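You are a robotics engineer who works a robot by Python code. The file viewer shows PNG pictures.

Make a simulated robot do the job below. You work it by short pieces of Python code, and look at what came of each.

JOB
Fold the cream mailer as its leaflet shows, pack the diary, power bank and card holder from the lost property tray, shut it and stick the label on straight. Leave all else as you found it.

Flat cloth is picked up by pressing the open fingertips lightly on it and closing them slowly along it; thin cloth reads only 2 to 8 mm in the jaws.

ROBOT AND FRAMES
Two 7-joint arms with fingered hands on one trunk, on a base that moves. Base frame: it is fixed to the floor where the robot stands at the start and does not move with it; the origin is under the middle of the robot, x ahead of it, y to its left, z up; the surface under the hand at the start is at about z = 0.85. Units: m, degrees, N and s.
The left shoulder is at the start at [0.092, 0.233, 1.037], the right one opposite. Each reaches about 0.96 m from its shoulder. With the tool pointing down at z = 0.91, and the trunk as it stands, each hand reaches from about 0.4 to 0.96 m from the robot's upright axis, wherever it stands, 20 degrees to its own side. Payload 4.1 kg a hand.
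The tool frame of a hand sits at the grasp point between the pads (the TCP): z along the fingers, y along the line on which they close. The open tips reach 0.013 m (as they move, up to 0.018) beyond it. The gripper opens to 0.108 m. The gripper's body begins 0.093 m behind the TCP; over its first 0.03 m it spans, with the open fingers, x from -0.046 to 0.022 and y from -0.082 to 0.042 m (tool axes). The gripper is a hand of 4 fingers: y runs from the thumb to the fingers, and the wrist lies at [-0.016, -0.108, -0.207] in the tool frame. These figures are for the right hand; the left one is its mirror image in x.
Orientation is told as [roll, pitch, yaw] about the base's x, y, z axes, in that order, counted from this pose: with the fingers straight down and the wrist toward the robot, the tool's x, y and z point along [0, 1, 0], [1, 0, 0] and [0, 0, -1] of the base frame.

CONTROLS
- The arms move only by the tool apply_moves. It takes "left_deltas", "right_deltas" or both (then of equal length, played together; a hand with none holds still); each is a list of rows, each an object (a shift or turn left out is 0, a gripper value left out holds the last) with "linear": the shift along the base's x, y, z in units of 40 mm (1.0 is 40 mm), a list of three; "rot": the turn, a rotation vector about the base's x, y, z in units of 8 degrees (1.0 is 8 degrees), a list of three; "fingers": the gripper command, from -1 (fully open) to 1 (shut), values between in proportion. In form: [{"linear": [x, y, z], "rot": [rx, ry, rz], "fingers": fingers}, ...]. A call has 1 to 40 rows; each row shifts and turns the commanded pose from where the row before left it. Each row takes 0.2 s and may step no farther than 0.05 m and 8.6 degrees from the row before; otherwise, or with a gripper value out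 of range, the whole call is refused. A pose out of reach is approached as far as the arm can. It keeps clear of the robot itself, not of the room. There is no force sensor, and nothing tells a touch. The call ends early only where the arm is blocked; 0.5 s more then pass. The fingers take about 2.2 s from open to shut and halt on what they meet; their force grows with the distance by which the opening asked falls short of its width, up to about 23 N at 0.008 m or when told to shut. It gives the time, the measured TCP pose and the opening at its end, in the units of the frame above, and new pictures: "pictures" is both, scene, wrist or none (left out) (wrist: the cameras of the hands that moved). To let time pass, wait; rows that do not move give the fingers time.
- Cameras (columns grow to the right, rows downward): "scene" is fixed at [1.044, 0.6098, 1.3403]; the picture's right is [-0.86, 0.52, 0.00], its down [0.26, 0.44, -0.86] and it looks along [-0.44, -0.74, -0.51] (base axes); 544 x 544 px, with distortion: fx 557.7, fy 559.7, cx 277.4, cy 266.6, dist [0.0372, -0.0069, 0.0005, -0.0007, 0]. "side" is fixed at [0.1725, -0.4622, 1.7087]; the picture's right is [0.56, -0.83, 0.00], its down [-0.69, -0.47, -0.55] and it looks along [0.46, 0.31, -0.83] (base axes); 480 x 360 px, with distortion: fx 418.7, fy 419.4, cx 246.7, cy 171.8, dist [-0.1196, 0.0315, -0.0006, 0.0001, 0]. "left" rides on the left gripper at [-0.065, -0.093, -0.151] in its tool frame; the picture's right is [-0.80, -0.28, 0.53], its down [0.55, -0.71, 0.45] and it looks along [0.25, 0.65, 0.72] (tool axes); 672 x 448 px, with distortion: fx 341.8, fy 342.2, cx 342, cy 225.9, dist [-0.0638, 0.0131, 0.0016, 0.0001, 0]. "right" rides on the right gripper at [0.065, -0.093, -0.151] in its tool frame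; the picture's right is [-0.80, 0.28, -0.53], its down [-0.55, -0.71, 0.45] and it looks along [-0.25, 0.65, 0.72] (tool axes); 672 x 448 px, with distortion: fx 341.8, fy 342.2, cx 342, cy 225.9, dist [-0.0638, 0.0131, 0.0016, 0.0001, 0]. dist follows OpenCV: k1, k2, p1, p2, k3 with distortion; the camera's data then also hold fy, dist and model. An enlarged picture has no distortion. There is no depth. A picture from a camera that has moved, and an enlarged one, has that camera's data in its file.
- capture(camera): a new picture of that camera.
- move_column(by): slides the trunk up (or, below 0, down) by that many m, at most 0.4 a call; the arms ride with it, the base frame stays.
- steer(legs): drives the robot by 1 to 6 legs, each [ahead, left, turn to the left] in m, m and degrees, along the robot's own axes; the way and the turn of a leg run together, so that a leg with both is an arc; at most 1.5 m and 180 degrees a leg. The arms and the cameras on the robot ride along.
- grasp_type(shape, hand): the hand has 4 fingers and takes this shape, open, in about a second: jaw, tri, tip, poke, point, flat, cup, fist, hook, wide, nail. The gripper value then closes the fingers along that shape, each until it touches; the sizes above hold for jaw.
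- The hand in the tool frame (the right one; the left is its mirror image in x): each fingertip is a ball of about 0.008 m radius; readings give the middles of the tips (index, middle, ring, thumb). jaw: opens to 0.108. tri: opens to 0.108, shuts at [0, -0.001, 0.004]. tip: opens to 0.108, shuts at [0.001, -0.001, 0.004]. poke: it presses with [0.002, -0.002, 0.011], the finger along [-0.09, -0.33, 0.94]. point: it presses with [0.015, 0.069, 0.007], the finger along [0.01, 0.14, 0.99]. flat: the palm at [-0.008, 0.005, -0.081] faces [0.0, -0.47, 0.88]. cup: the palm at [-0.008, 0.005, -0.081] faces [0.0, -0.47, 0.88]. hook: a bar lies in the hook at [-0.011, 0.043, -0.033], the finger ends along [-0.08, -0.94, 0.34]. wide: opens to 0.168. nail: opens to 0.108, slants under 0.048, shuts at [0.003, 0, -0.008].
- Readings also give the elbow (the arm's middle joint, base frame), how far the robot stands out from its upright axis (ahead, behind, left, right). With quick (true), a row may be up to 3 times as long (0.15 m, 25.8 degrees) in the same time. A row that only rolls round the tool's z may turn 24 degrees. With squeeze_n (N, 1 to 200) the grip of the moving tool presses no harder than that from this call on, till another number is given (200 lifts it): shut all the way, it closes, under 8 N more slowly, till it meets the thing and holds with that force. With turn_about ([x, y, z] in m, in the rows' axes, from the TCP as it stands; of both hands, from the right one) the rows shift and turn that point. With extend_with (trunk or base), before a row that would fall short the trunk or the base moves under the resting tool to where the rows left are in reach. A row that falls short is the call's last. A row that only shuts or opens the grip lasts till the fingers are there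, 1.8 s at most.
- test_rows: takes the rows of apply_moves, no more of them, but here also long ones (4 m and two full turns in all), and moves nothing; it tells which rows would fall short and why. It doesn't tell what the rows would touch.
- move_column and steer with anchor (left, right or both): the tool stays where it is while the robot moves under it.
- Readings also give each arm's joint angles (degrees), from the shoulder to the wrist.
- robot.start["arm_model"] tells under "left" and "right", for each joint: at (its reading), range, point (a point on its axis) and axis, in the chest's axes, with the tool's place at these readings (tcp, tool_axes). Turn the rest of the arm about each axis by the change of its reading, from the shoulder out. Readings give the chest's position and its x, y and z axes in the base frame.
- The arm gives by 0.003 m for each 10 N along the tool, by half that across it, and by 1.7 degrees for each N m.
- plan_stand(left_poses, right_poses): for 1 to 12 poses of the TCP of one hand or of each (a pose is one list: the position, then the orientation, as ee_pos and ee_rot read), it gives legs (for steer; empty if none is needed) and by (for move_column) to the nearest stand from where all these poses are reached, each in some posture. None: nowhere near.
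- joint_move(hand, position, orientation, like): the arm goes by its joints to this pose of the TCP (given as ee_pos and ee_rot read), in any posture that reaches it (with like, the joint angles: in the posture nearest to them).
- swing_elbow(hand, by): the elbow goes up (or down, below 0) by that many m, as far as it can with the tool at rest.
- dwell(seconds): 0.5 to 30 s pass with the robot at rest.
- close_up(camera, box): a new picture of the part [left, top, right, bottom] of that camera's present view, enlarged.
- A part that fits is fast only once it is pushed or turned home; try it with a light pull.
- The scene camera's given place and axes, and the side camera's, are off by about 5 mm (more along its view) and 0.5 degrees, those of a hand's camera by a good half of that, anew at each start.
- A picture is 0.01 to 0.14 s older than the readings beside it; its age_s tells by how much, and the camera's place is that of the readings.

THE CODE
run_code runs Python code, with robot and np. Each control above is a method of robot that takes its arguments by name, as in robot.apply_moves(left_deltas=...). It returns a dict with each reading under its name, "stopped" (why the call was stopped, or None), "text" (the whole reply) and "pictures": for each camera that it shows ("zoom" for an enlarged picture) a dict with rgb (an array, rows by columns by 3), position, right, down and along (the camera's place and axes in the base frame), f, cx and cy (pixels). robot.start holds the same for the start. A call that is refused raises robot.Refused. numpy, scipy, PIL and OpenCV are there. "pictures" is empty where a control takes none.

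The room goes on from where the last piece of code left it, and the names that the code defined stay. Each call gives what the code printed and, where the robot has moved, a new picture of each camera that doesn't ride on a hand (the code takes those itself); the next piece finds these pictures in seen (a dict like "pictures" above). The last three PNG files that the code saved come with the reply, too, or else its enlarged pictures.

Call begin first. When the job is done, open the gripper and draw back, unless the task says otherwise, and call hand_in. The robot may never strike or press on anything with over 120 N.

Request:
begin()

```text
The code runs in /workdir/runs/start0.
time_s: 0.0
left_ee_pos: [0.6791, 0.1066, 1.0817]
left_ee_rot: [0.1, 0.1, -0.1]
left_width: 0.1074
left_shape: jaw
left_fingertips: [[-0.0082, 0.0622, 0.0045], [0.0103, 0.0627, 0.0042], [0.0283, 0.0612, -0.0006], [0.0069, -0.0609, 0.0012]]
left_joint angles: [84.7, 39.9, -37.3, 101.8, 60.1, -111.9, 63.0]
left_elbow: [0.4504, 0.3561, 1.068]
right_ee_pos: [0.5558, -0.4284, 0.9836]
right_ee_rot: [0.0, 0.2, 0.0]
right_width: 0.1079
right_shape: jaw
right_fingertips: [[0.0085, 0.0605, 0.0028], [-0.0095, 0.0616, 0.0039], [-0.028, 0.0618, -0.0001], [-0.007, -0.0604, 0.0017]]
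right_joint angles: [34.9, 73.9, 2.3, 124.8, 72.9, -100.0, 42.0]
right_elbow: [0.2278, -0.5915, 0.9703]
trunk travel left (down, up): [-0.525, 0.415]
robot x, y, heading: [0.0009, 0.0002, -0.0]
stands out: [0.761, 0.289, 0.436, 0.674]
chest position: [0.0042, -0.0004, 1.018]
chest axes: [[1.0, 0.0, -0.0041], [0.0, 1.0, 0.0013], [0.0041, -0.0013, 1.0]]
at 0 s; pictures: scene, side
```

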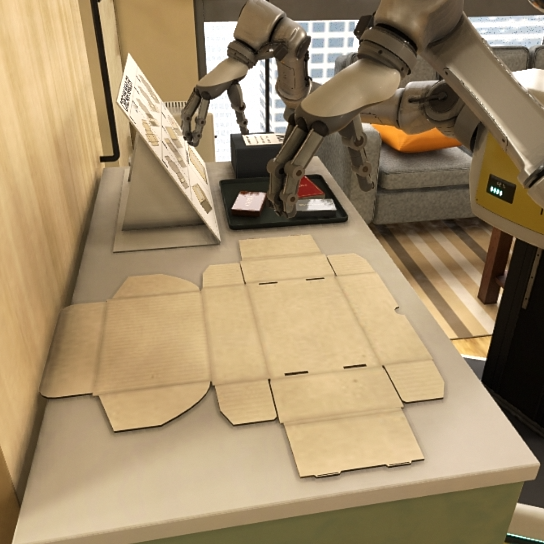

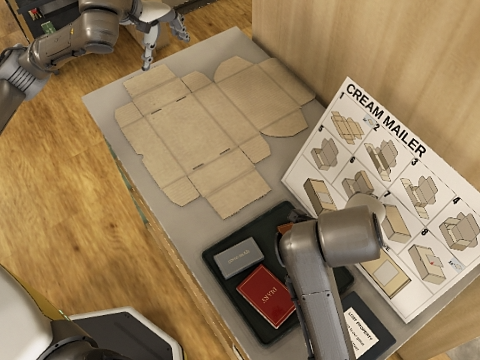

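```python
from PIL import Image
import cv2
print(robot.start.keys())
def save(p,name):
    Image.fromarray(p['rgb']).save(name)
r=robot.close_up(camera='side',box=[270,60,480,330]); save(r['pictures']['zoom'],'a.png'); print({k:v for k,v in r['pictures']['zoom'].items() if k!='rgb'}, r['pictures']['zoom']['rgb'].shape)
r=robot.capture(camera='left'); save(r['pictures']['left'],'b.png'); print({k:v for k,v in r['pictures']['left'].items() if k!='rgb'})
r=robot.capture(camera='right'); save(r['pictures']['right'],'c.png')
print(robot.start['arm_model'])
```

```text
dict_keys(['stopped', 'text', 'time_s', 'left_ee_pos', 'left_ee_rot', 'left_width', 'left_shape', 'left_fingertips', 'left_joint angles', 'left_elbow', 'right_ee_pos', 'right_ee_rot', 'right_width', 'right_shape', 'right_fingertips', 'right_joint angles', 'right_elbow', 'trunk travel left (down, up)', 'robot x, y, heading', 'stands out', 'chest position', 'chest axes', 'pictures', 'arm_model'])
{'position': array([ 0.1725, -0.4622,  1.7087]), 'right': array([ 0.5633, -0.8263,  0.    ]), 'down': array([-0.689 , -0.4698, -0.5519]), 'along': array([ 0.456 ,  0.3109, -0.8339]), 'f': 529.4, 'cx': 137.5, 'cy': 147.3, 'age_s': 0.133} (358, 480, 3)
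{'position': array([0.5857, 0.0409, 1.2307]), 'right': array([-0.2842, -0.7973, -0.5325]), 'down': array([-0.706 ,  0.5498, -0.4464]), 'along': array([ 0.6486,  0.2491, -0.7192]), 'f': 341.8, 'cx': 342.0, 'cy': 225.9, 'fy': 342.2, 'dist': array([-0.0638,  0.0131,  0.0016,  0.0001,  0.    ]), 'model': 'radial', 'age_s': 0.124}
{'left': {'at': [84.7, 39.9, -37.32, 101.85, 60.11, -111.88, 62.98], 'range': [[-66.0, 170.0], [-23.0, 147.0], [-147.0, 147.0], [2.0, 144.0], [-164.0, 164.0], [-115.0, 115.0], [-172.0, 172.0]], 'point': [[0.0658, 0.167, 0.0004], [0.0874, 0.2348, 0.0192], [0.1929, 0.28, 0.0233], [0.4487, 0.3616, 0.051], [0.4905, 0.2816, 0.1143], [0.5611, 0.1259, 0.2737], [0.5945, 0.1259, 0.23]], 'axis': [[0.0012, -0.9557, -0.2943], [0.0885, -0.293, 0.952], [-0.9184, -0.394, -0.0359], [0.253, -0.5151, -0.8189], [-0.1091, 0.8259, -0.5532], [-0.7074, -0.4555, -0.5405], [-0.6074, 0.0006, 0.7944]], 'slides': [False, False, False, False, False, False, False], 'tcp': [0.6708, 0.1095, 0.0675], 'tool_axes': [[-0.0007, 1.0, -0.0013], [1.0, 0.0007, 0.007], [0.007, -0.0013, -1.0]]}, 'right': {'at': [34.88, 73.86, 2.26, 124.76, 72.9, -99.95, 42.01], 'range': [[-66.0, 170.0], [-23.0, 147.0], [-147.0, 147.0], [2.0, 144.0], [-164.0, 164.0], [-115.0, 115.0], [-172.0, 172.0]], 'point': [[0.0658, -0.1643, 0.0008], [0.0783, -0.2368, 0.0047], [0.1144, -0.3438, -0.0161], [0.224, -0.5885, -0.0464], [0.2969, -0.5401, 0.0207], [0.4385, -0.4403, 0.1777], [0.4719, -0.4404, 0.134]], 'axis': [[-0.0012, -0.955, 0.2968], [-0.8181, -0.1697, -0.5494], [0.3149, -0.9317, -0.1812], [-0.513, -0.3277, 0.7934], [0.4765, 0.6601, 0.5807], [0.5316, -0.7424, 0.4077], [0.6074, -0.0014, -0.7944]], 'slides': [False, False, False, False, False, False, False], 'tcp': [0.5482, -0.4245, -0.0286], 'tool_axes': [[0.0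, 1.0, -0.0017], [1.0, 0.0, 0.007], [0.007, -0.0017, -1.0]]}}
at 0 s; pictures: a.png, b.png, c.png
```

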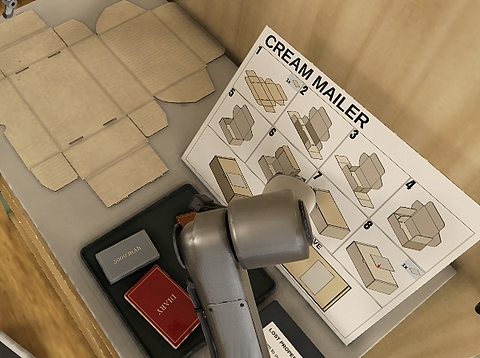

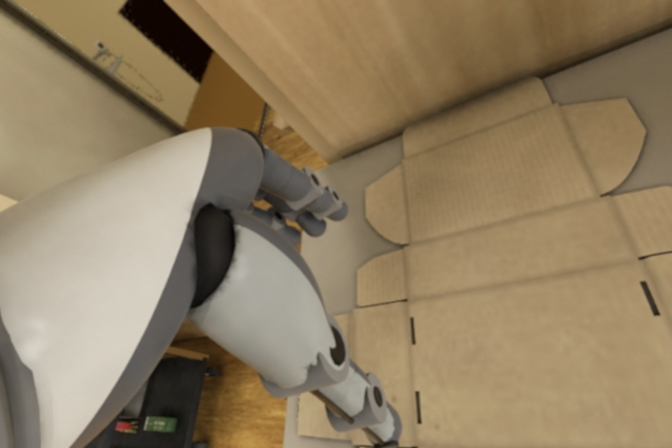

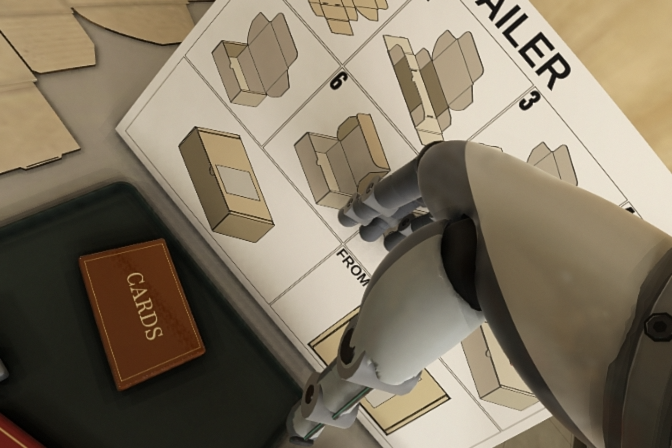

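```python
from scipy.spatial.transform import Rotation as Rot
np.set_printoptions(precision=4,suppress=True,linewidth=160)
R0=np.array([[0,1,0],[1,0,0],[0,0,-1.]]).T
def rpy2R(rpy): return Rot.from_euler('xyz',rpy,degrees=True).as_matrix()@R0
def R2rpy(R): return Rot.from_matrix(R@R0.T).as_euler('xyz',degrees=True)
S={'last':robot.start}
def upd(r):
    if 'left_ee_pos' in r: S['last']=r
    return r
def pose(h):
    r=S['last']; return np.array(r[h+'_ee_pos']),rpy2R(r[h+'_ee_rot'])
def Kd(p):
    K=np.array([[p['f'],0,p['cx']],[0,p.get('fy',p['f']),p['cy']],[0,0,1.]])
    d=np.array(p['dist'],float) if p.get('dist') is not None else np.zeros(5)
    return K,d
def ray(p,uv):
    K,d=Kd(p)
    n=cv2.undistortPoints(np.array([[uv]],float),K,d)[0,0]
    v=n[0]*p['right']+n[1]*p['down']+p['along']
    return np.array(p['position']),v/np.linalg.norm(v)
def onz(p,uv,z):
    o,v=ray(p,uv); return o+v*(z-o[2])/v[2]
def proj(p,P):
    K,d=Kd(p); P=np.atleast_2d(np.array(P,float))
    M=np.array([p['right'],p['down'],p['along']])
    c=(P-p['position'])@M.T
    return cv2.projectPoints(c,np.zeros(3),np.zeros(3),K,d)[0][:,0]
def tri(obs):
    A=np.zeros((3,3));b=np.zeros(3);rs=[]
    for p,uv in obs:
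        o,v=ray(p,uv);M=np.eye(3)-np.outer(v,v);A+=M;b+=M@o;rs.append((o,M))
    X=np.linalg.solve(A,b); return X,[round(float(np.linalg.norm(M@(X-o))),4) for o,M in rs]
def cap(c,name=None):
    p=robot.capture(camera=c)['pictures'][c]
    if name: save(p,name)
    return p
def zoom(c,box,name=None):
    p=robot.close_up(camera=c,box=[int(b) for b in box])['pictures']['zoom']
    if name: save(p,name)
    return p
def rows_to(h,p1,R1=None,fingers=None,step=0.04,astep=7.5,n=None,frm=None):
    p0,Rr=pose(h) if frm is None else frm
    if R1 is None: R1=Rr
    R1=np.array(R1,float)
    if R1.shape==(3,): R1=rpy2R(R1)
    d=np.array(p1,float)-p0; rv=Rot.from_matrix(R1@Rr.T).as_rotvec(degrees=True)
    if n is None: n=int(max(1,np.ceil(np.linalg.norm(d)/step),np.ceil(np.linalg.norm(rv)/astep)))
    row={'linear':list(map(float,d/n/0.04)),'rot':list(map(float,rv/n/8))}
    if fingers is not None: row['fingers']=float(fingers)
    return [dict(row) for _ in range(n)]
def st(r=None):
    r=r or S['last']
    for h in('left','right'):
        print(h,r[h+'_ee_pos'],r[h+'_ee_rot'],'w',r[h+'_width'],r[h+'_shape'],'q',r[h+'_joint angles'],'el',r[h+'_elbow'])
    print('t',r['time_s'],'stopped',r['stopped'],'base',r['robot x, y, heading'],'chest',r['chest position'])
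def go(h,p1,R1=None,fingers=None,step=0.04,astep=7.5,n=None,**kw):
    rows=rows_to(h,p1,R1,fingers,step,astep,n)
    for i in range(0,len(rows),40):
        r=upd(robot.apply_moves(**{h+'_deltas':rows[i:i+40]},**kw))
        if r['stopped']: print('STOP',r['stopped']);break
    return r
sc=robot.start['pictures']['scene']; sd=robot.start['pictures']['side']
print({k:v for k,v in sc.items() if k!='rgb'})
for uv in [(83,95),(238,28),(282,180),(405,323)]: print(onz(sd,uv,0.85))
r=go('right',[0.46,-0.50,1.16],[0,0,0]); st()
cap('right','c.png')
zoom('side',[270,60,480,330],'a.png');
```

```text
{'position': array([1.044 , 0.6098, 1.3403]), 'right': array([-0.8571,  0.5152,  0.    ]), 'down': array([ 0.2616,  0.4352, -0.8615]), 'along': array([-0.4438, -0.7384, -0.5078]), 'f': 557.7, 'cx': 277.4, 'cy': 266.6, 'fy': 559.7, 'dist': array([ 0.0372, -0.0069,  0.0005, -0.0007,  0.    ]), 'model': 'radial', 'age_s': 0.125}
[0.5953 0.3947 0.85  ]
[1.0867 0.1952 0.85  ]
[ 0.6707 -0.2264  0.85  ]
[ 0.5188 -0.6168  0.85  ]
left [0.6791, 0.1065, 1.0816] [0.1, 0.1, -0.1] w 0.1074 jaw q [84.8, 39.9, -37.4, 101.6, 60.1, -111.9, 62.9] el [0.4504, 0.3561, 1.068]
right [0.4578, -0.4985, 1.1634] [0.0, 0.2, 0.0] w 0.1079 jaw q [34.7, 100.5, 17.7, 110.6, 101.6, -100.6, 32.7] el [0.1289, -0.6062, 1.1218]
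t 2.5 stopped None base [0.0009, 0.0002, -0.0] chest [0.0036, -0.0012, 1.0184]
at 2 s; pictures: scene, side, c.png, a.png
```

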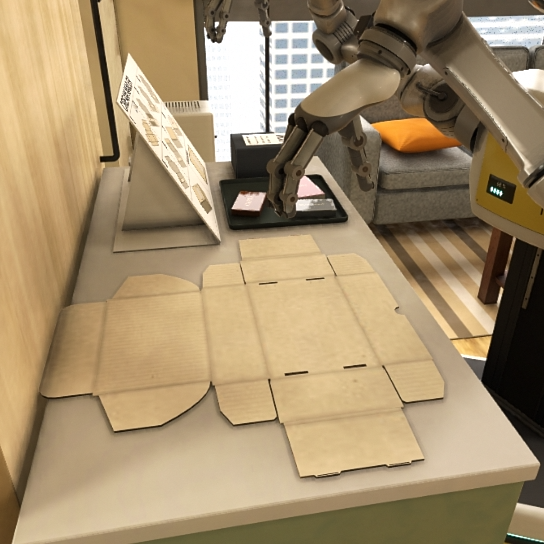

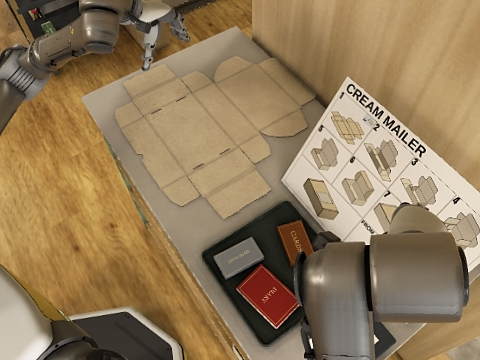

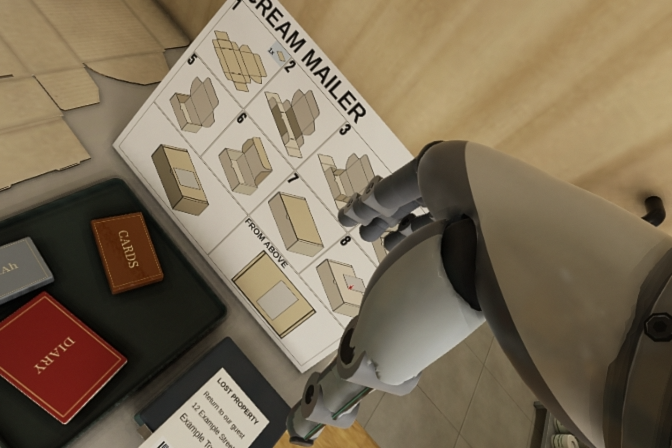

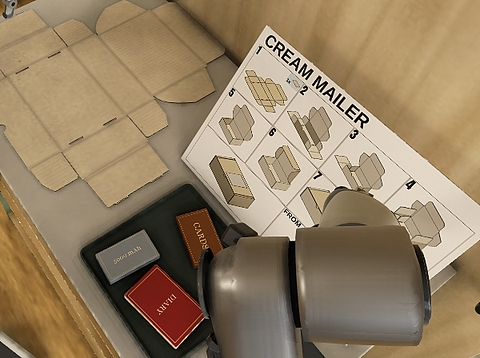

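```python
r=go('right',[0.50,-0.66,1.12],[0,0,-8]); st()
p=cap('right','c.png')
zoom('side',[270,60,480,330],'a.png');
```

```text
left [0.6789, 0.1068, 1.0816] [0.1, 0.1, -0.1] w 0.1074 jaw q [84.7, 39.9, -37.3, 101.7, 60.2, -111.9, 62.9] el [0.4525, 0.3616, 1.0633]
right [0.5001, -0.6588, 1.1172] [-0.1, -0.3, -7.9] w 0.1079 jaw q [29.6, 95.2, 15.1, 89.8, 86.9, -97.3, 14.4] el [0.1444, -0.6095, 1.0862]
t 4.0 stopped None base [0.0009, 0.0002, -0.0] chest [0.0037, -0.0014, 1.0184]
at 4 s; pictures: scene, side, c.png, a.png
```

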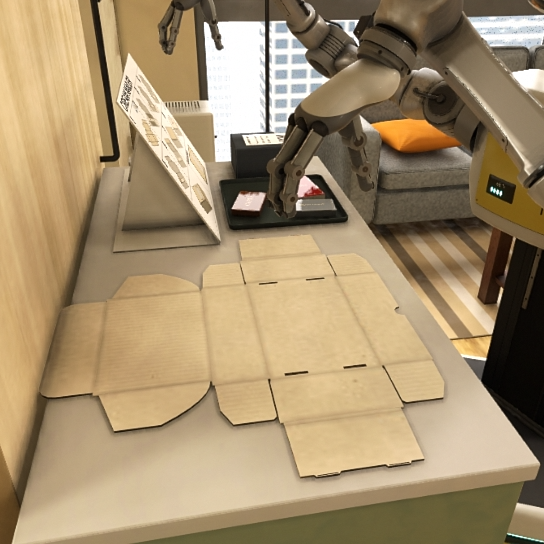

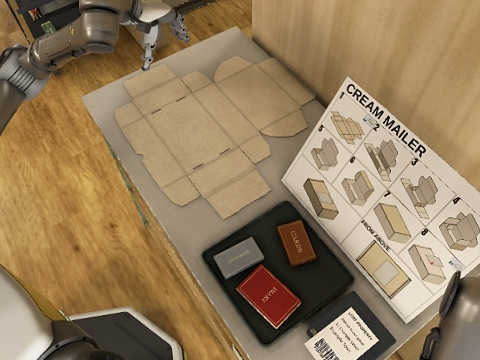

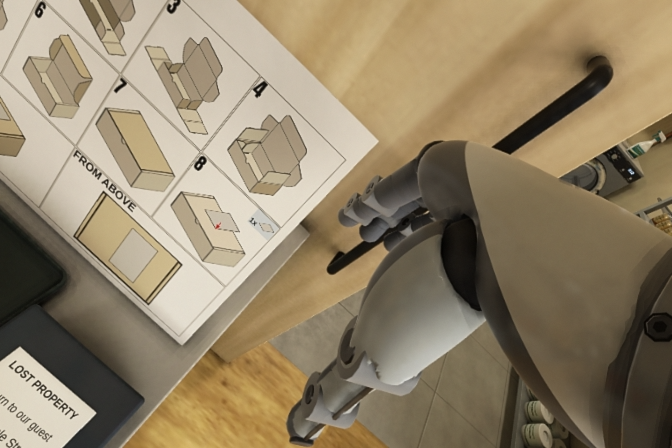

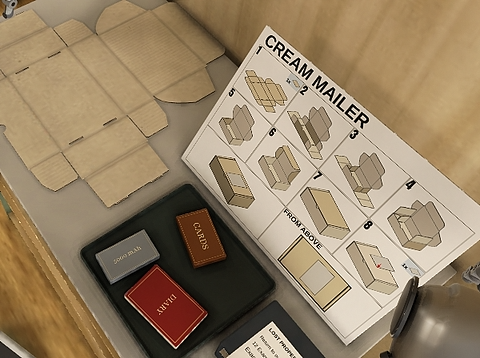

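```python
# rectify leaflet from several zooms
def mosaic(c,box,nx,ny):
    out=[]
    w=(box[2]-box[0])/nx;h=(box[3]-box[1])/ny
    for j in range(ny):
        for i in range(nx):
            out.append(zoom(c,[box[0]+i*w-3,box[1]+j*h-3,box[0]+(i+1)*w+3,box[1]+(j+1)*h+3]))
    return out
def render(pics,O,U,V,W,H):
    # plane point = O+u*U+v*V
    u,v=np.meshgrid(np.arange(W),np.arange(H))
    P=O+u[...,None]*U+v[...,None]*V
    img=np.zeros((H,W,3),np.uint8);best=np.full((H,W),-1e9)
    for p in pics:
        M=np.array([p['right'],p['down'],p['along']])
        c=(P-p['position'])@M.T
        x=c[...,0]/c[...,2];y=c[...,1]/c[...,2]
        K,d=Kd(p);r2=x*x+y*y
        k=1+d[0]*r2+d[1]*r2*r2
        xd=x*k+2*d[2]*x*y+d[3]*(r2+2*x*x);yd=y*k+d[2]*(r2+2*y*y)+2*d[3]*x*y
        mx=(K[0,0]*xd+K[0,2]).astype(np.float32);my=(K[1,1]*yd+K[1,2]).astype(np.float32)
        h,w=p['rgb'].shape[:2]
        m=np.minimum(np.minimum(mx,w-1-mx),np.minimum(my,h-1-my)); m[(c[...,2]<=0)|(r2>2.5)]=-1
        im=cv2.remap(p['rgb'],mx,my,cv2.INTER_CUBIC)
        s=(m>best)&(m>=0); img[s]=im[s];best[s]=m[s]
    return img
ps=mosaic('side',[275,70,480,330],3,4)
sd=cap('side');sc=cap('scene')
A=tri([(sd,(347,76)),(sc,(129,52))]);B=tri([(sd,(281,180)),(sc,(220,241))]);print(A,B)
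C=onz(sd,(406,324),B[0][2]);print(C)
A=A[0];B=B[0]
U=(C-B)/1400;V=(B-A)/np.linalg.norm(B-A)*np.linalg.norm(U)
img=render(ps,A,U,V,1400,int(np.linalg.norm(B-A)/np.linalg.norm(U)));Image.fromarray(img).save('a.png');print(img.shape)
```

```text
Traceback (most recent call last):
  File "code4", line 28, in <module>
    ps=mosaic('side',[275,70,480,330],3,4)
  File "code4", line 8, in mosaic
    out.append(zoom(c,[box[0]+i*w-3,box[1]+j*h-3,box[0]+(i+1)*w+3,box[1]+(j+1)*h+3]))
               ~~~~^^^^^^^^^^^^^^^^^^^^^^^^^^^^^^^^^^^^^^^^^^^^^^^^^^^^^^^^^^^^^^^^^
  File "code2", line 39, in zoom
    p=robot.close_up(camera=c,box=[int(b) for b in box])['pictures']['zoom']
      ~~~~~~~~~~~~~~^^^^^^^^^^^^^^^^^^^^^^^^^^^^^^^^^^^^
Refused: 483 is not a number from 0 to 480
at 4 s; pictures: 013_zoom.png, 014_zoom.png
```

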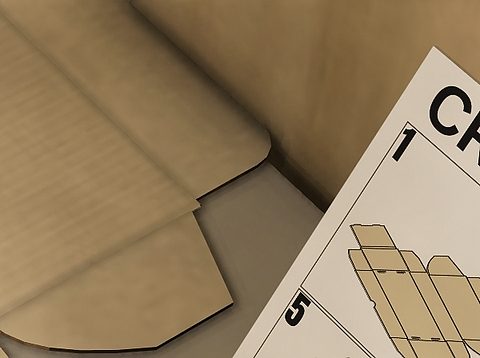

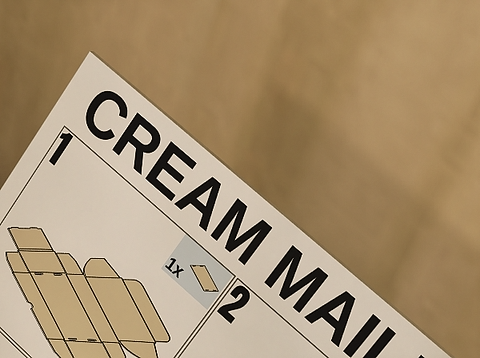

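```python
SZ={'side':(480,360),'scene':(544,544),'left':(672,448),'right':(672,448)}
def zoom(c,box,name=None):
    W,H=SZ[c]
    b=[int(max(0,box[0])),int(max(0,box[1])),int(min(W,box[2])),int(min(H,box[3]))]
    p=robot.close_up(camera=c,box=b)['pictures']['zoom']
    if name: save(p,name)
    return p
ps=mosaic('side',[275,70,480,330],3,5)
sd=cap('side');sc=cap('scene')
A=tri([(sd,(347,76)),(sc,(129,52))]);B=tri([(sd,(281,180)),(sc,(220,241))]);print(A,B)
C=onz(sd,(406,324),B[0][2]);print(C)
A=A[0];B=B[0]
U=(C-B)/1600;V=(B-A)/np.linalg.norm(B-A)*np.linalg.norm(U)
img=render(ps,A,U,V,1600,int(np.linalg.norm(B-A)/np.linalg.norm(U)));Image.fromarray(img).save('a.png');print(img.shape)
```

```text
(array([ 0.7576, -0.2981,  1.1749]), [0.012, 0.012]) (array([ 0.665 , -0.2265,  0.8574]), [0.0, 0.0])
[ 0.515  -0.618   0.8574]
(1290, 1600, 3)
at 4 s; pictures: a.png
```

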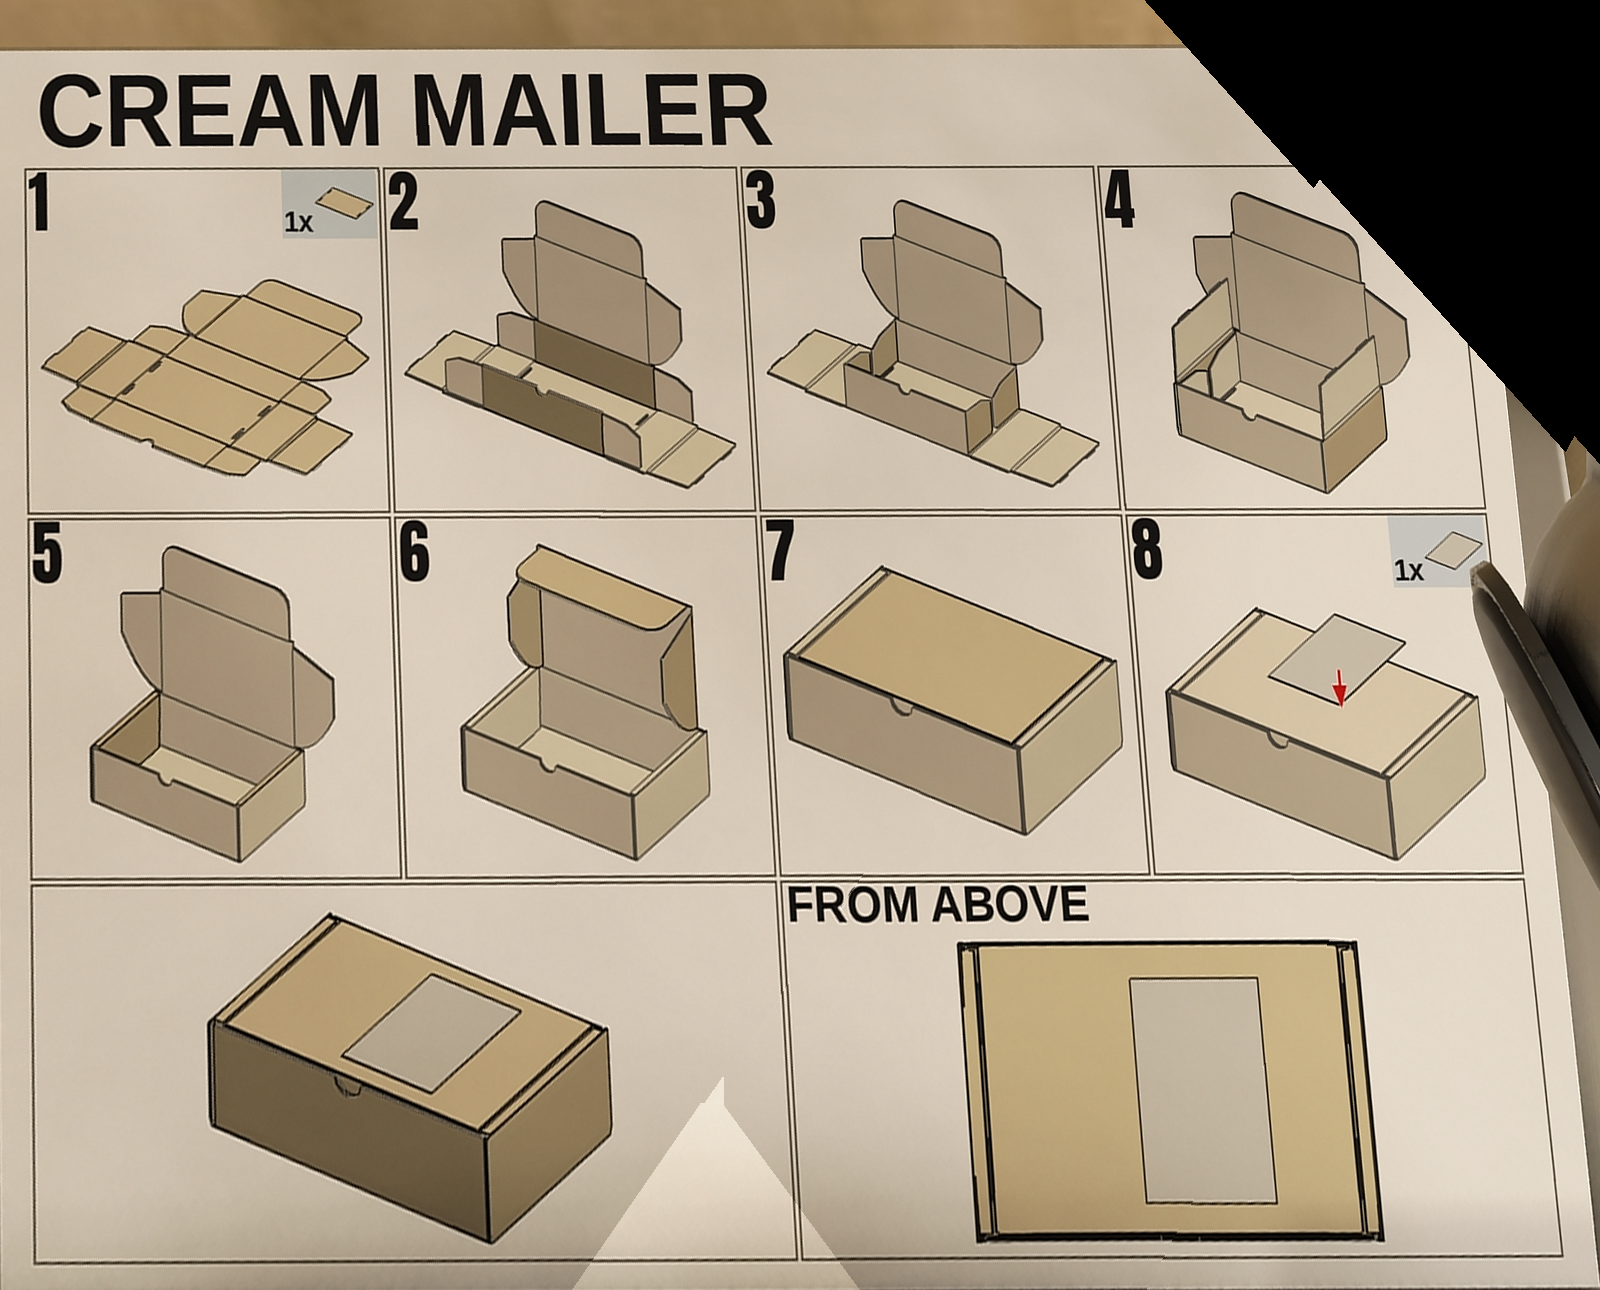

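```python
Image.fromarray(img).save('leaflet.png')
def top(pics,z,x0,x1,y0,y1,res=0.0005,grid=0.05,name=None):
    # image: up = +x, left = +y
    W=int((y1-y0)/res);H=int((x1-x0)/res)
    im=render(pics,np.array([x1,y1,z]),np.array([0,-res,0]),np.array([-res,0,0]),W,H).copy()
    if grid:
        ov=im.copy()
        for x in np.arange(np.ceil(x0/grid)*grid,x1,grid):
            v=int(round((x1-x)/res));cv2.line(ov,(0,v),(W,v),(0,255,255),1);cv2.putText(im,'%.2f'%x,(2,v-2),0,0.45,(255,0,0),1);cv2.putText(ov,'%.2f'%x,(2,v-2),0,0.45,(255,0,0),1)
        for y in np.arange(np.ceil(y0/grid)*grid,y1,grid):
            u=int(round((y1-y)/res));cv2.line(ov,(u,0),(u,H),(0,255,255),1);cv2.putText(im,'%.2f'%y,(u+2,12),0,0.45,(255,0,0),1);cv2.putText(ov,'%.2f'%y,(u+2,12),0,0.45,(255,0,0),1)
        im=cv2.addWeighted(im,0.7,ov,0.3,0)
    if name: Image.fromarray(im).save(name)
    return im
ps_sd=mosaic('side',[70,15,340,240],3,3)
ps_sc=mosaic('scene',[0,200,544,544],4,3)
top(ps_sd,0.853,0.45,1.15,-0.25,0.45,0.0006,name='a.png')
top(ps_sc,0.853,0.45,1.15,-0.25,0.45,0.0006,name='b.png');
```

```text
at 4 s; pictures: leaflet.png, a.png, b.png
```

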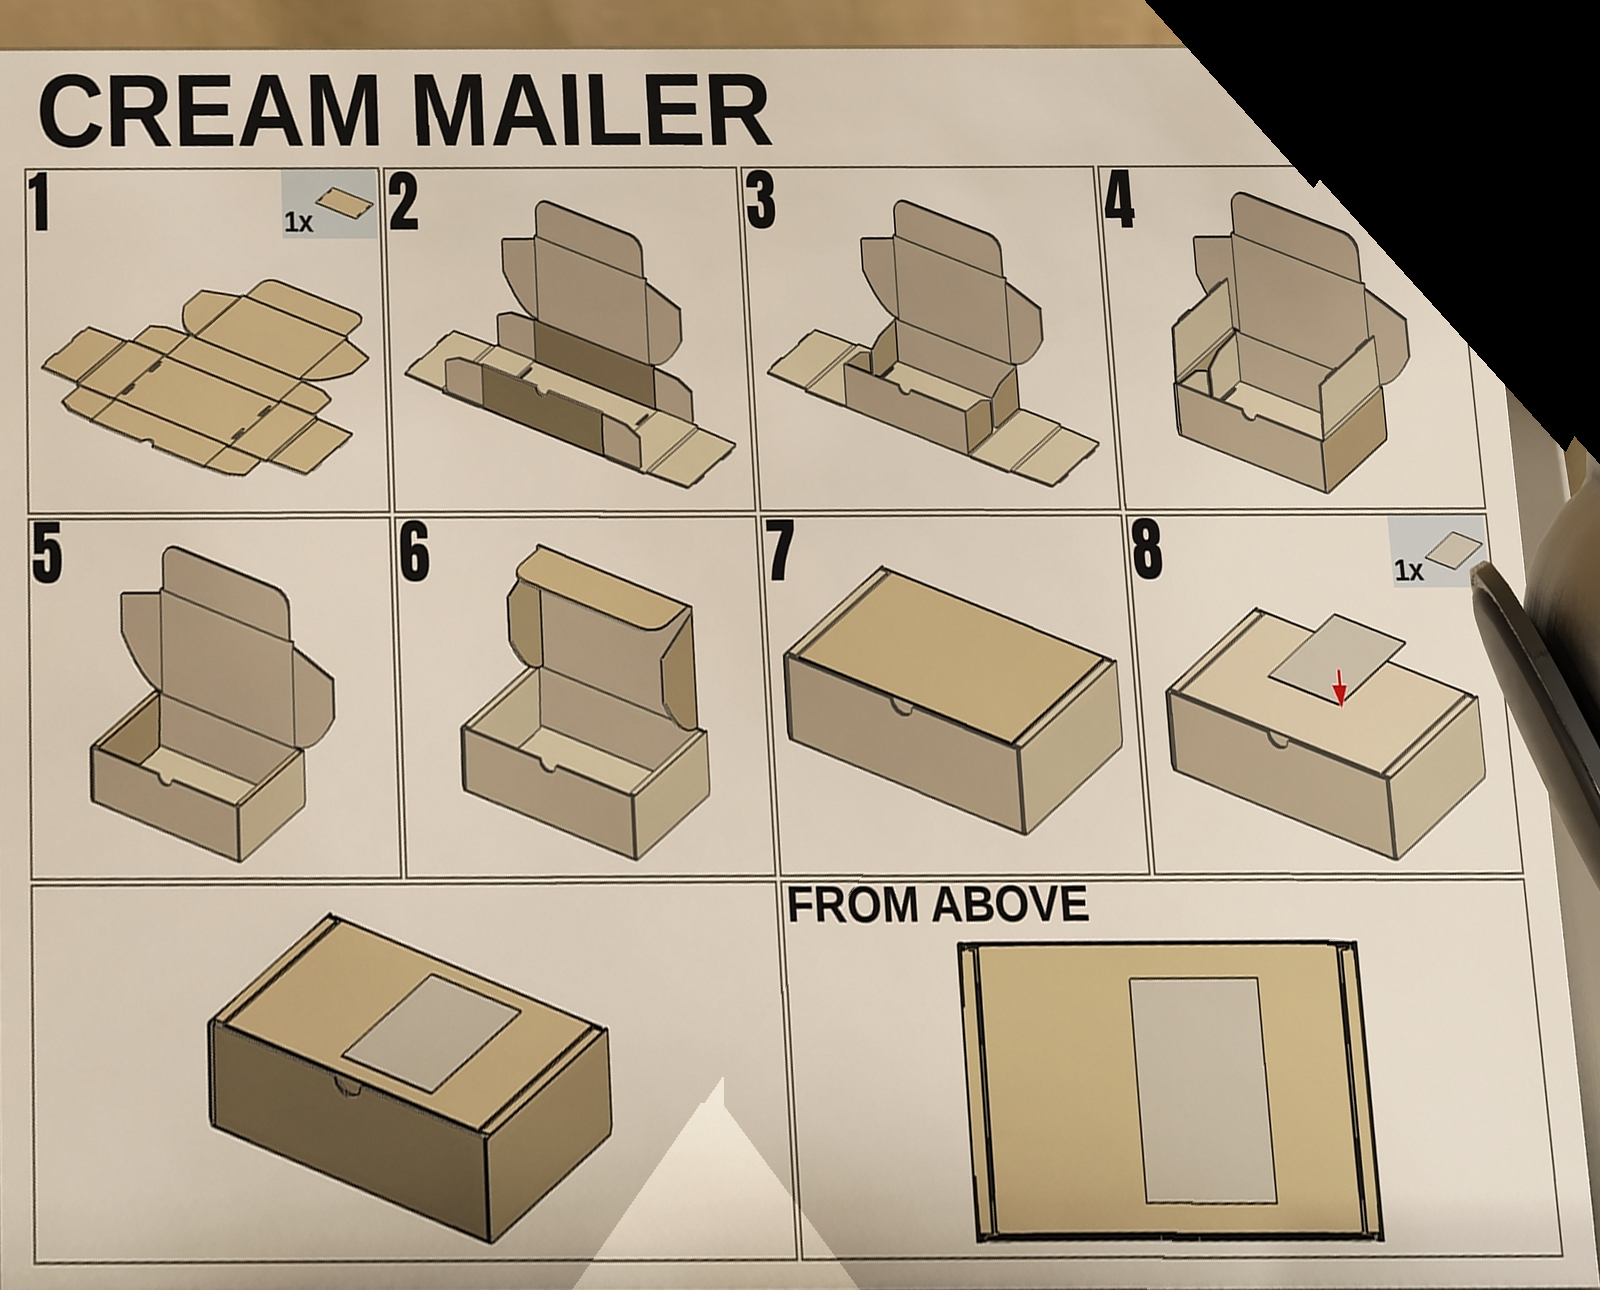

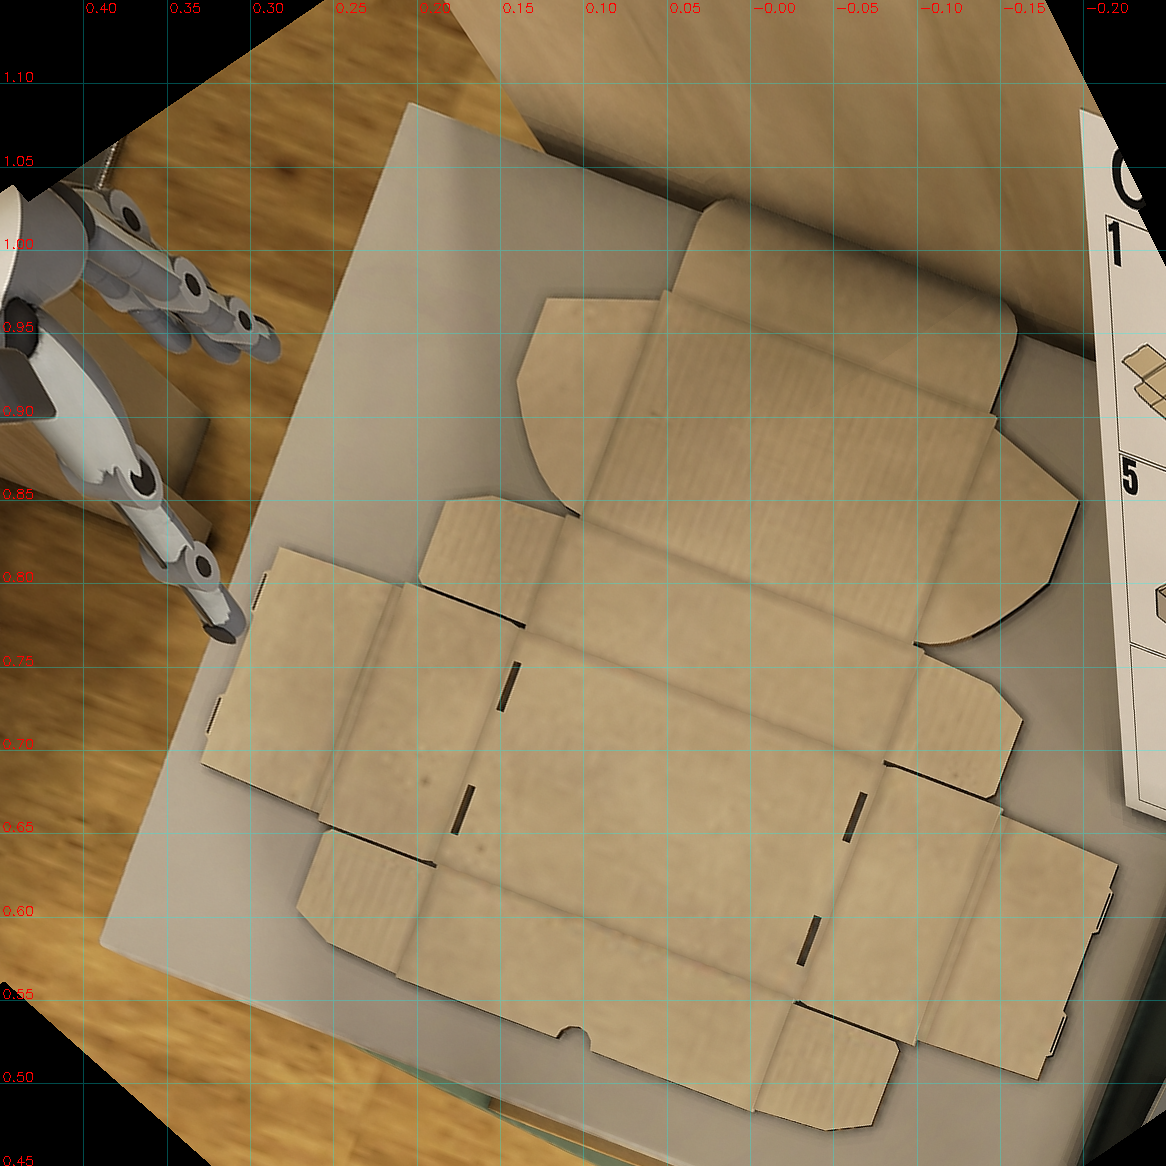

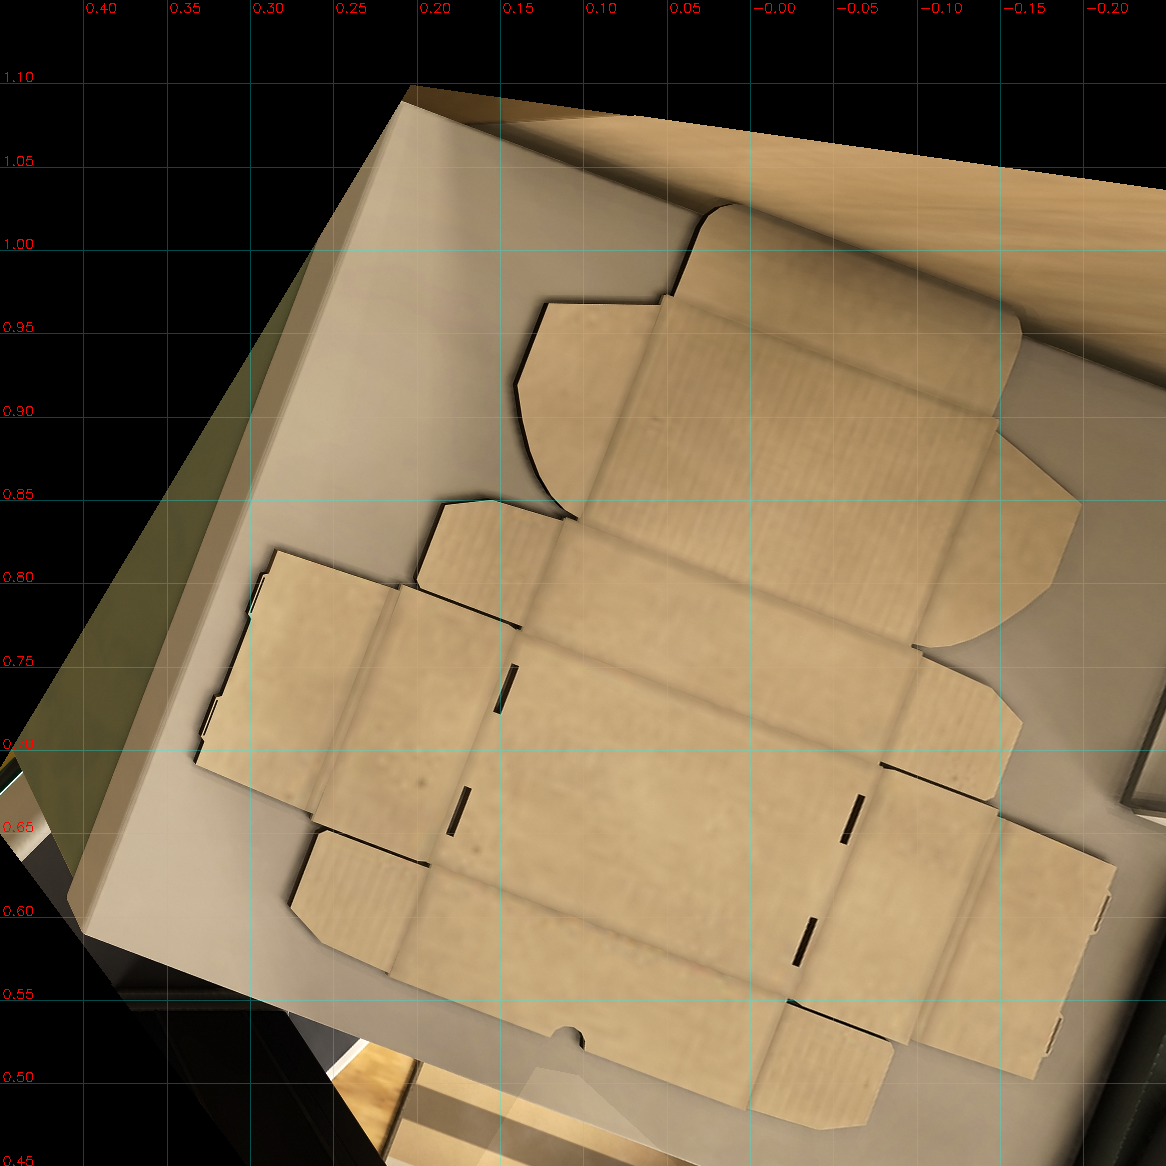

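```python
TH=-20.7; TO=np.array([0.6615,0.055,0.85])
RT=Rot.from_euler('z',TH,degrees=True).as_matrix()
def T2B(p): return TO+np.array(p,float)@RT.T
def B2T(p): return (np.array(p,float)-TO)@RT
def topT(pics,z,x0,x1,y0,y1,res=0.0005,grid=0.05,name=None):
    W=int((y1-y0)/res);H=int((x1-x0)/res)
    im=render(pics,T2B([x1,y1,z]),RT@np.array([0,-res,0]),RT@np.array([-res,0,0]),W,H).copy()
    if grid:
        ov=im.copy()
        for x in np.arange(np.ceil(x0/grid)*grid,x1,grid):
            v=int(round((x1-x)/res));cv2.line(ov,(0,v),(W,v),(0,255,255),1)
            for i in(im,ov):cv2.putText(i,'%.2f'%x,(2,v-2),0,0.45,(255,0,0),1)
        for y in np.arange(np.ceil(y0/grid)*grid,y1,grid):
            u=int(round((y1-y)/res));cv2.line(ov,(u,0),(u,H),(0,255,255),1)
            for i in(im,ov):cv2.putText(i,'%.2f'%y,(u+2,12),0,0.45,(255,0,0),1)
        im=cv2.addWeighted(im,0.7,ov,0.3,0)
    if name: Image.fromarray(im).save(name)
    return im
ps_sd=mosaic('side',[70,15,480,360],4,4)
topT(ps_sd,0.003,-0.25,0.45,-0.8,0.4,0.0007,name='a.png')
zoom('scene',[260,380,460,500],'b.png')
zoom('scene',[20,280,240,460],'c.png');
```

```text
at 4 s; pictures: a.png, b.png, c.png
```

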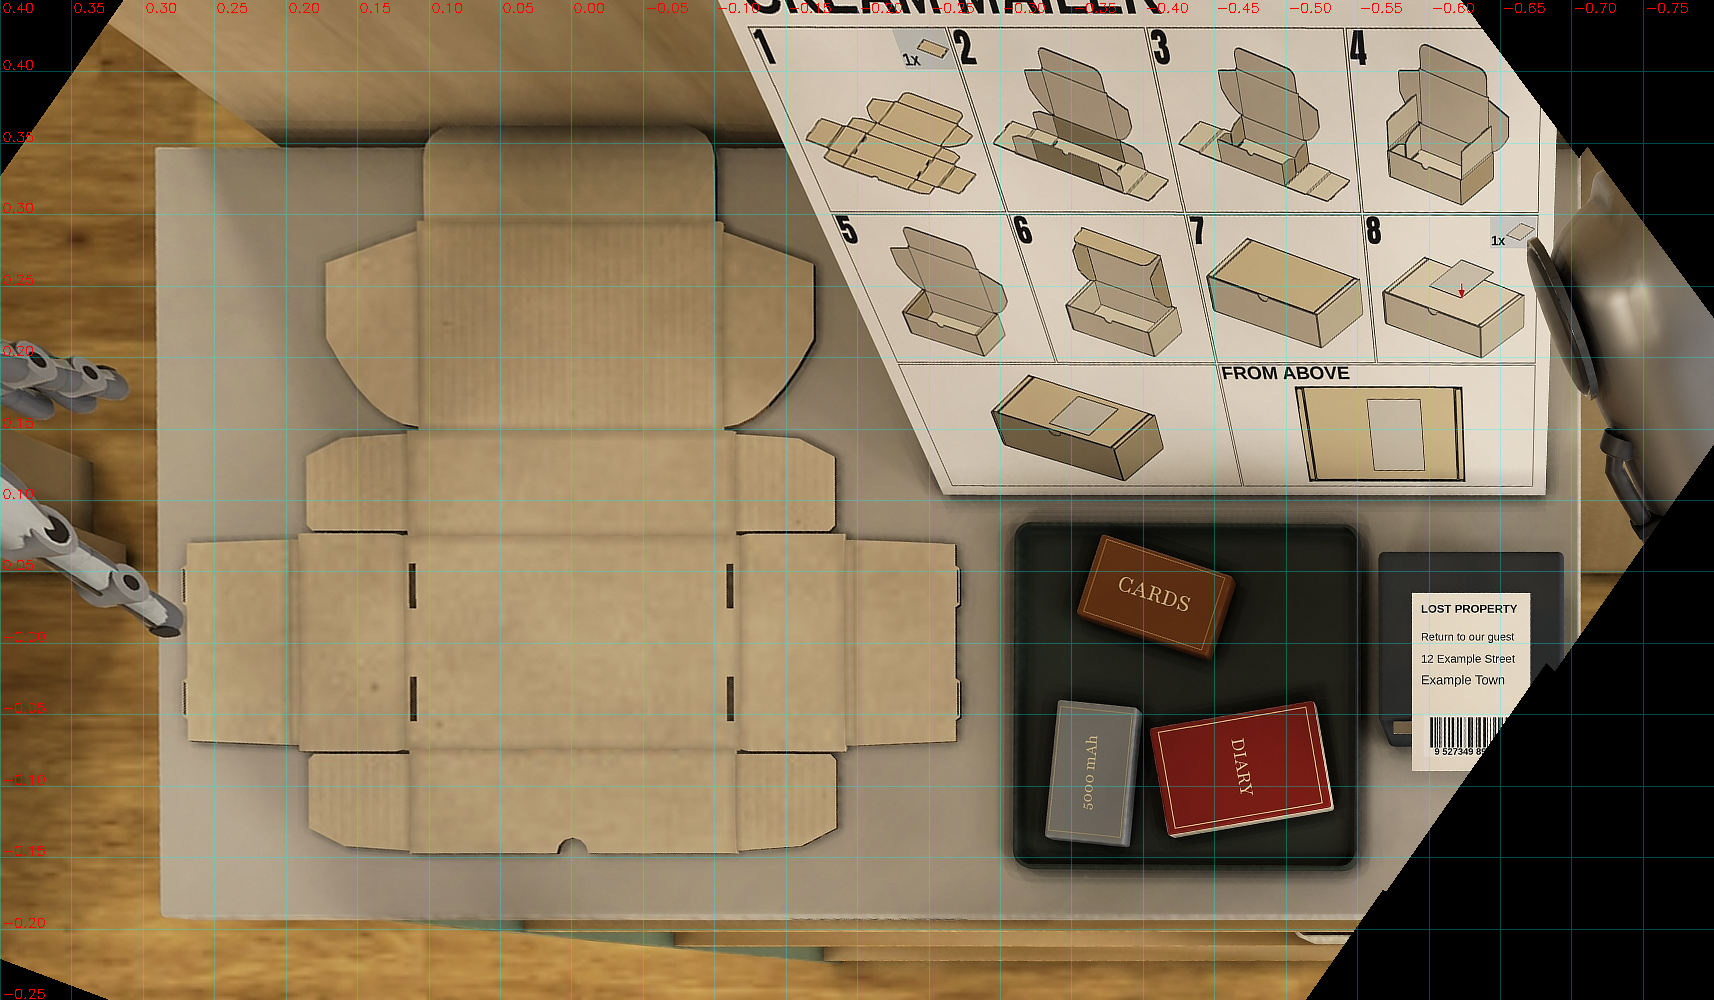

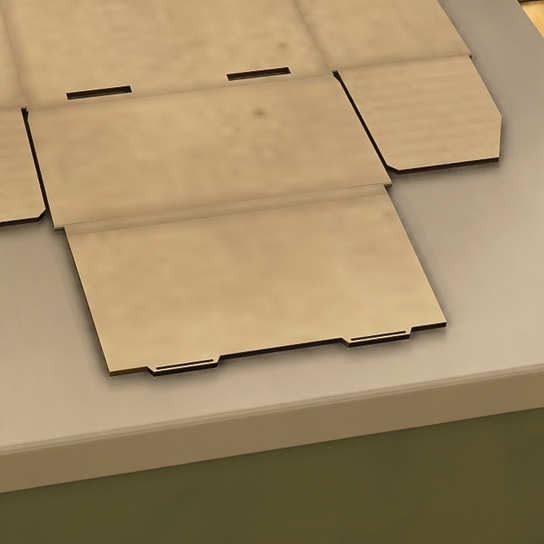

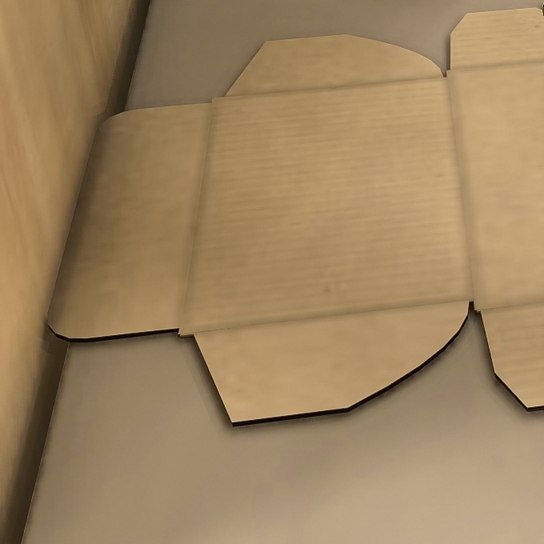

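```python
r=upd(robot.move_column(by=0.15)); st()
def both(pl,Rl,pr,Rr,fl=None,fr=None,step=0.04,astep=7.5,**kw):
    n=max(len(rows_to('left',pl,Rl,None,step,astep)),len(rows_to('right',pr,Rr,None,step,astep)))
    a=rows_to('left',pl,Rl,fl,n=n);b=rows_to('right',pr,Rr,fr,n=n)
    for i in range(0,n,40):
        r=upd(robot.apply_moves(left_deltas=a[i:i+40],right_deltas=b[i:i+40],**kw))
        if r['stopped']: print('STOP',r['stopped']);break
    return r
both([0.55,0.22,1.12],[0,0,0],[0.52,-0.25,1.12],[0,0,0]); st()
r=upd(robot.steer(legs=[[0,0,TH],[-0.02,0.285,0]])); st(); print(r['text'])
```

```text
left [0.6814, 0.1064, 1.2287] [0.2, 0.2, -0.1] w 0.1074 jaw q [84.3, 39.9, -37.2, 102.0, 59.9, -111.9, 62.9] el [0.4534, 0.3587, 1.2158]
right [0.5021, -0.6594, 1.2664] [-0.1, -0.3, -7.9] w 0.1079 jaw q [28.3, 95.4, 15.8, 90.1, 87.1, -96.5, 14.4] el [0.138, -0.6123, 1.2384]
t 6.6 stopped None base [0.0009, 0.0002, -0.0] chest [0.0052, -0.0024, 1.1697]
left [0.5479, 0.2219, 1.1212] [-0.3, -0.4, 0.0] w 0.1074 jaw q [71.2, 73.9, -45.1, 139.4, 71.0, -93.1, 79.1] el [0.3167, 0.5438, 1.2255]
right [0.5201, -0.2456, 1.1205] [0.2, 0.2, -0.3] w 0.1079 jaw q [59.6, 72.3, -28.9, 143.0, 73.0, -101.0, 76.1] el [0.3017, -0.552, 1.1834]
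t 10.0 stopped None base [0.0009, 0.0002, -0.0] chest [0.0038, -0.0006, 1.1714]
left [0.6747, 0.2866, 1.1208] [-0.3, -0.4, -20.9] w 0.1074 jaw q [71.2, 73.9, -45.1, 139.4, 71.1, -93.1, 79.0] el [0.5714, 0.6672, 1.229]
right [0.4831, -0.1419, 1.121] [0.1, 0.2, -21.2] w 0.1079 jaw q [59.6, 72.2, -29.0, 143.0, 72.9, -101.0, 76.1] el [0.1699, -0.3514, 1.1835]
t 13.6 stopped None base [0.0813, 0.2758, -20.8] chest [0.0886, 0.2728, 1.1711]
time_s: 13.6
left_ee_pos: [0.6747, 0.2866, 1.1208]
left_ee_rot: [-0.3, -0.4, -20.9]
left_width: 0.1074
left_shape: jaw
left_fingertips: [[-0.0082, 0.0622, 0.0045], [0.0103, 0.0627, 0.0042], [0.0283, 0.0612, -0.0006], [0.0069, -0.0609, 0.0012]]
left_joint angles: [71.2, 73.9, -45.1, 139.4, 71.1, -93.1, 79.0]
left_elbow: [0.5714, 0.6672, 1.229]
right_ee_pos: [0.4831, -0.1419, 1.121]
right_ee_rot: [0.1, 0.2, -21.2]
right_width: 0.1079
right_shape: jaw
right_fingertips: [[0.0085, 0.0605, 0.0028], [-0.0095, 0.0616, 0.0039], [-0.028, 0.0618, -0.0001], [-0.007, -0.0604, 0.0017]]
right_joint angles: [59.6, 72.2, -29.0, 143.0, 72.9, -101.0, 76.1]
right_elbow: [0.1699, -0.3514, 1.1835]
trunk travel left (down, up): [-0.679, 0.261]
robot x, y, heading: [0.0813, 0.2758, -20.8]
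stands out: [0.629, 0.289, 0.617, 0.629]
chest position: [0.0886, 0.2728, 1.1711]
chest axes: [[0.9339, -0.3574, -0.0035], [0.3574, 0.934, -0.0007], [0.0035, -0.0006, 1.0]]
at 14 s; pictures: scene, side
```

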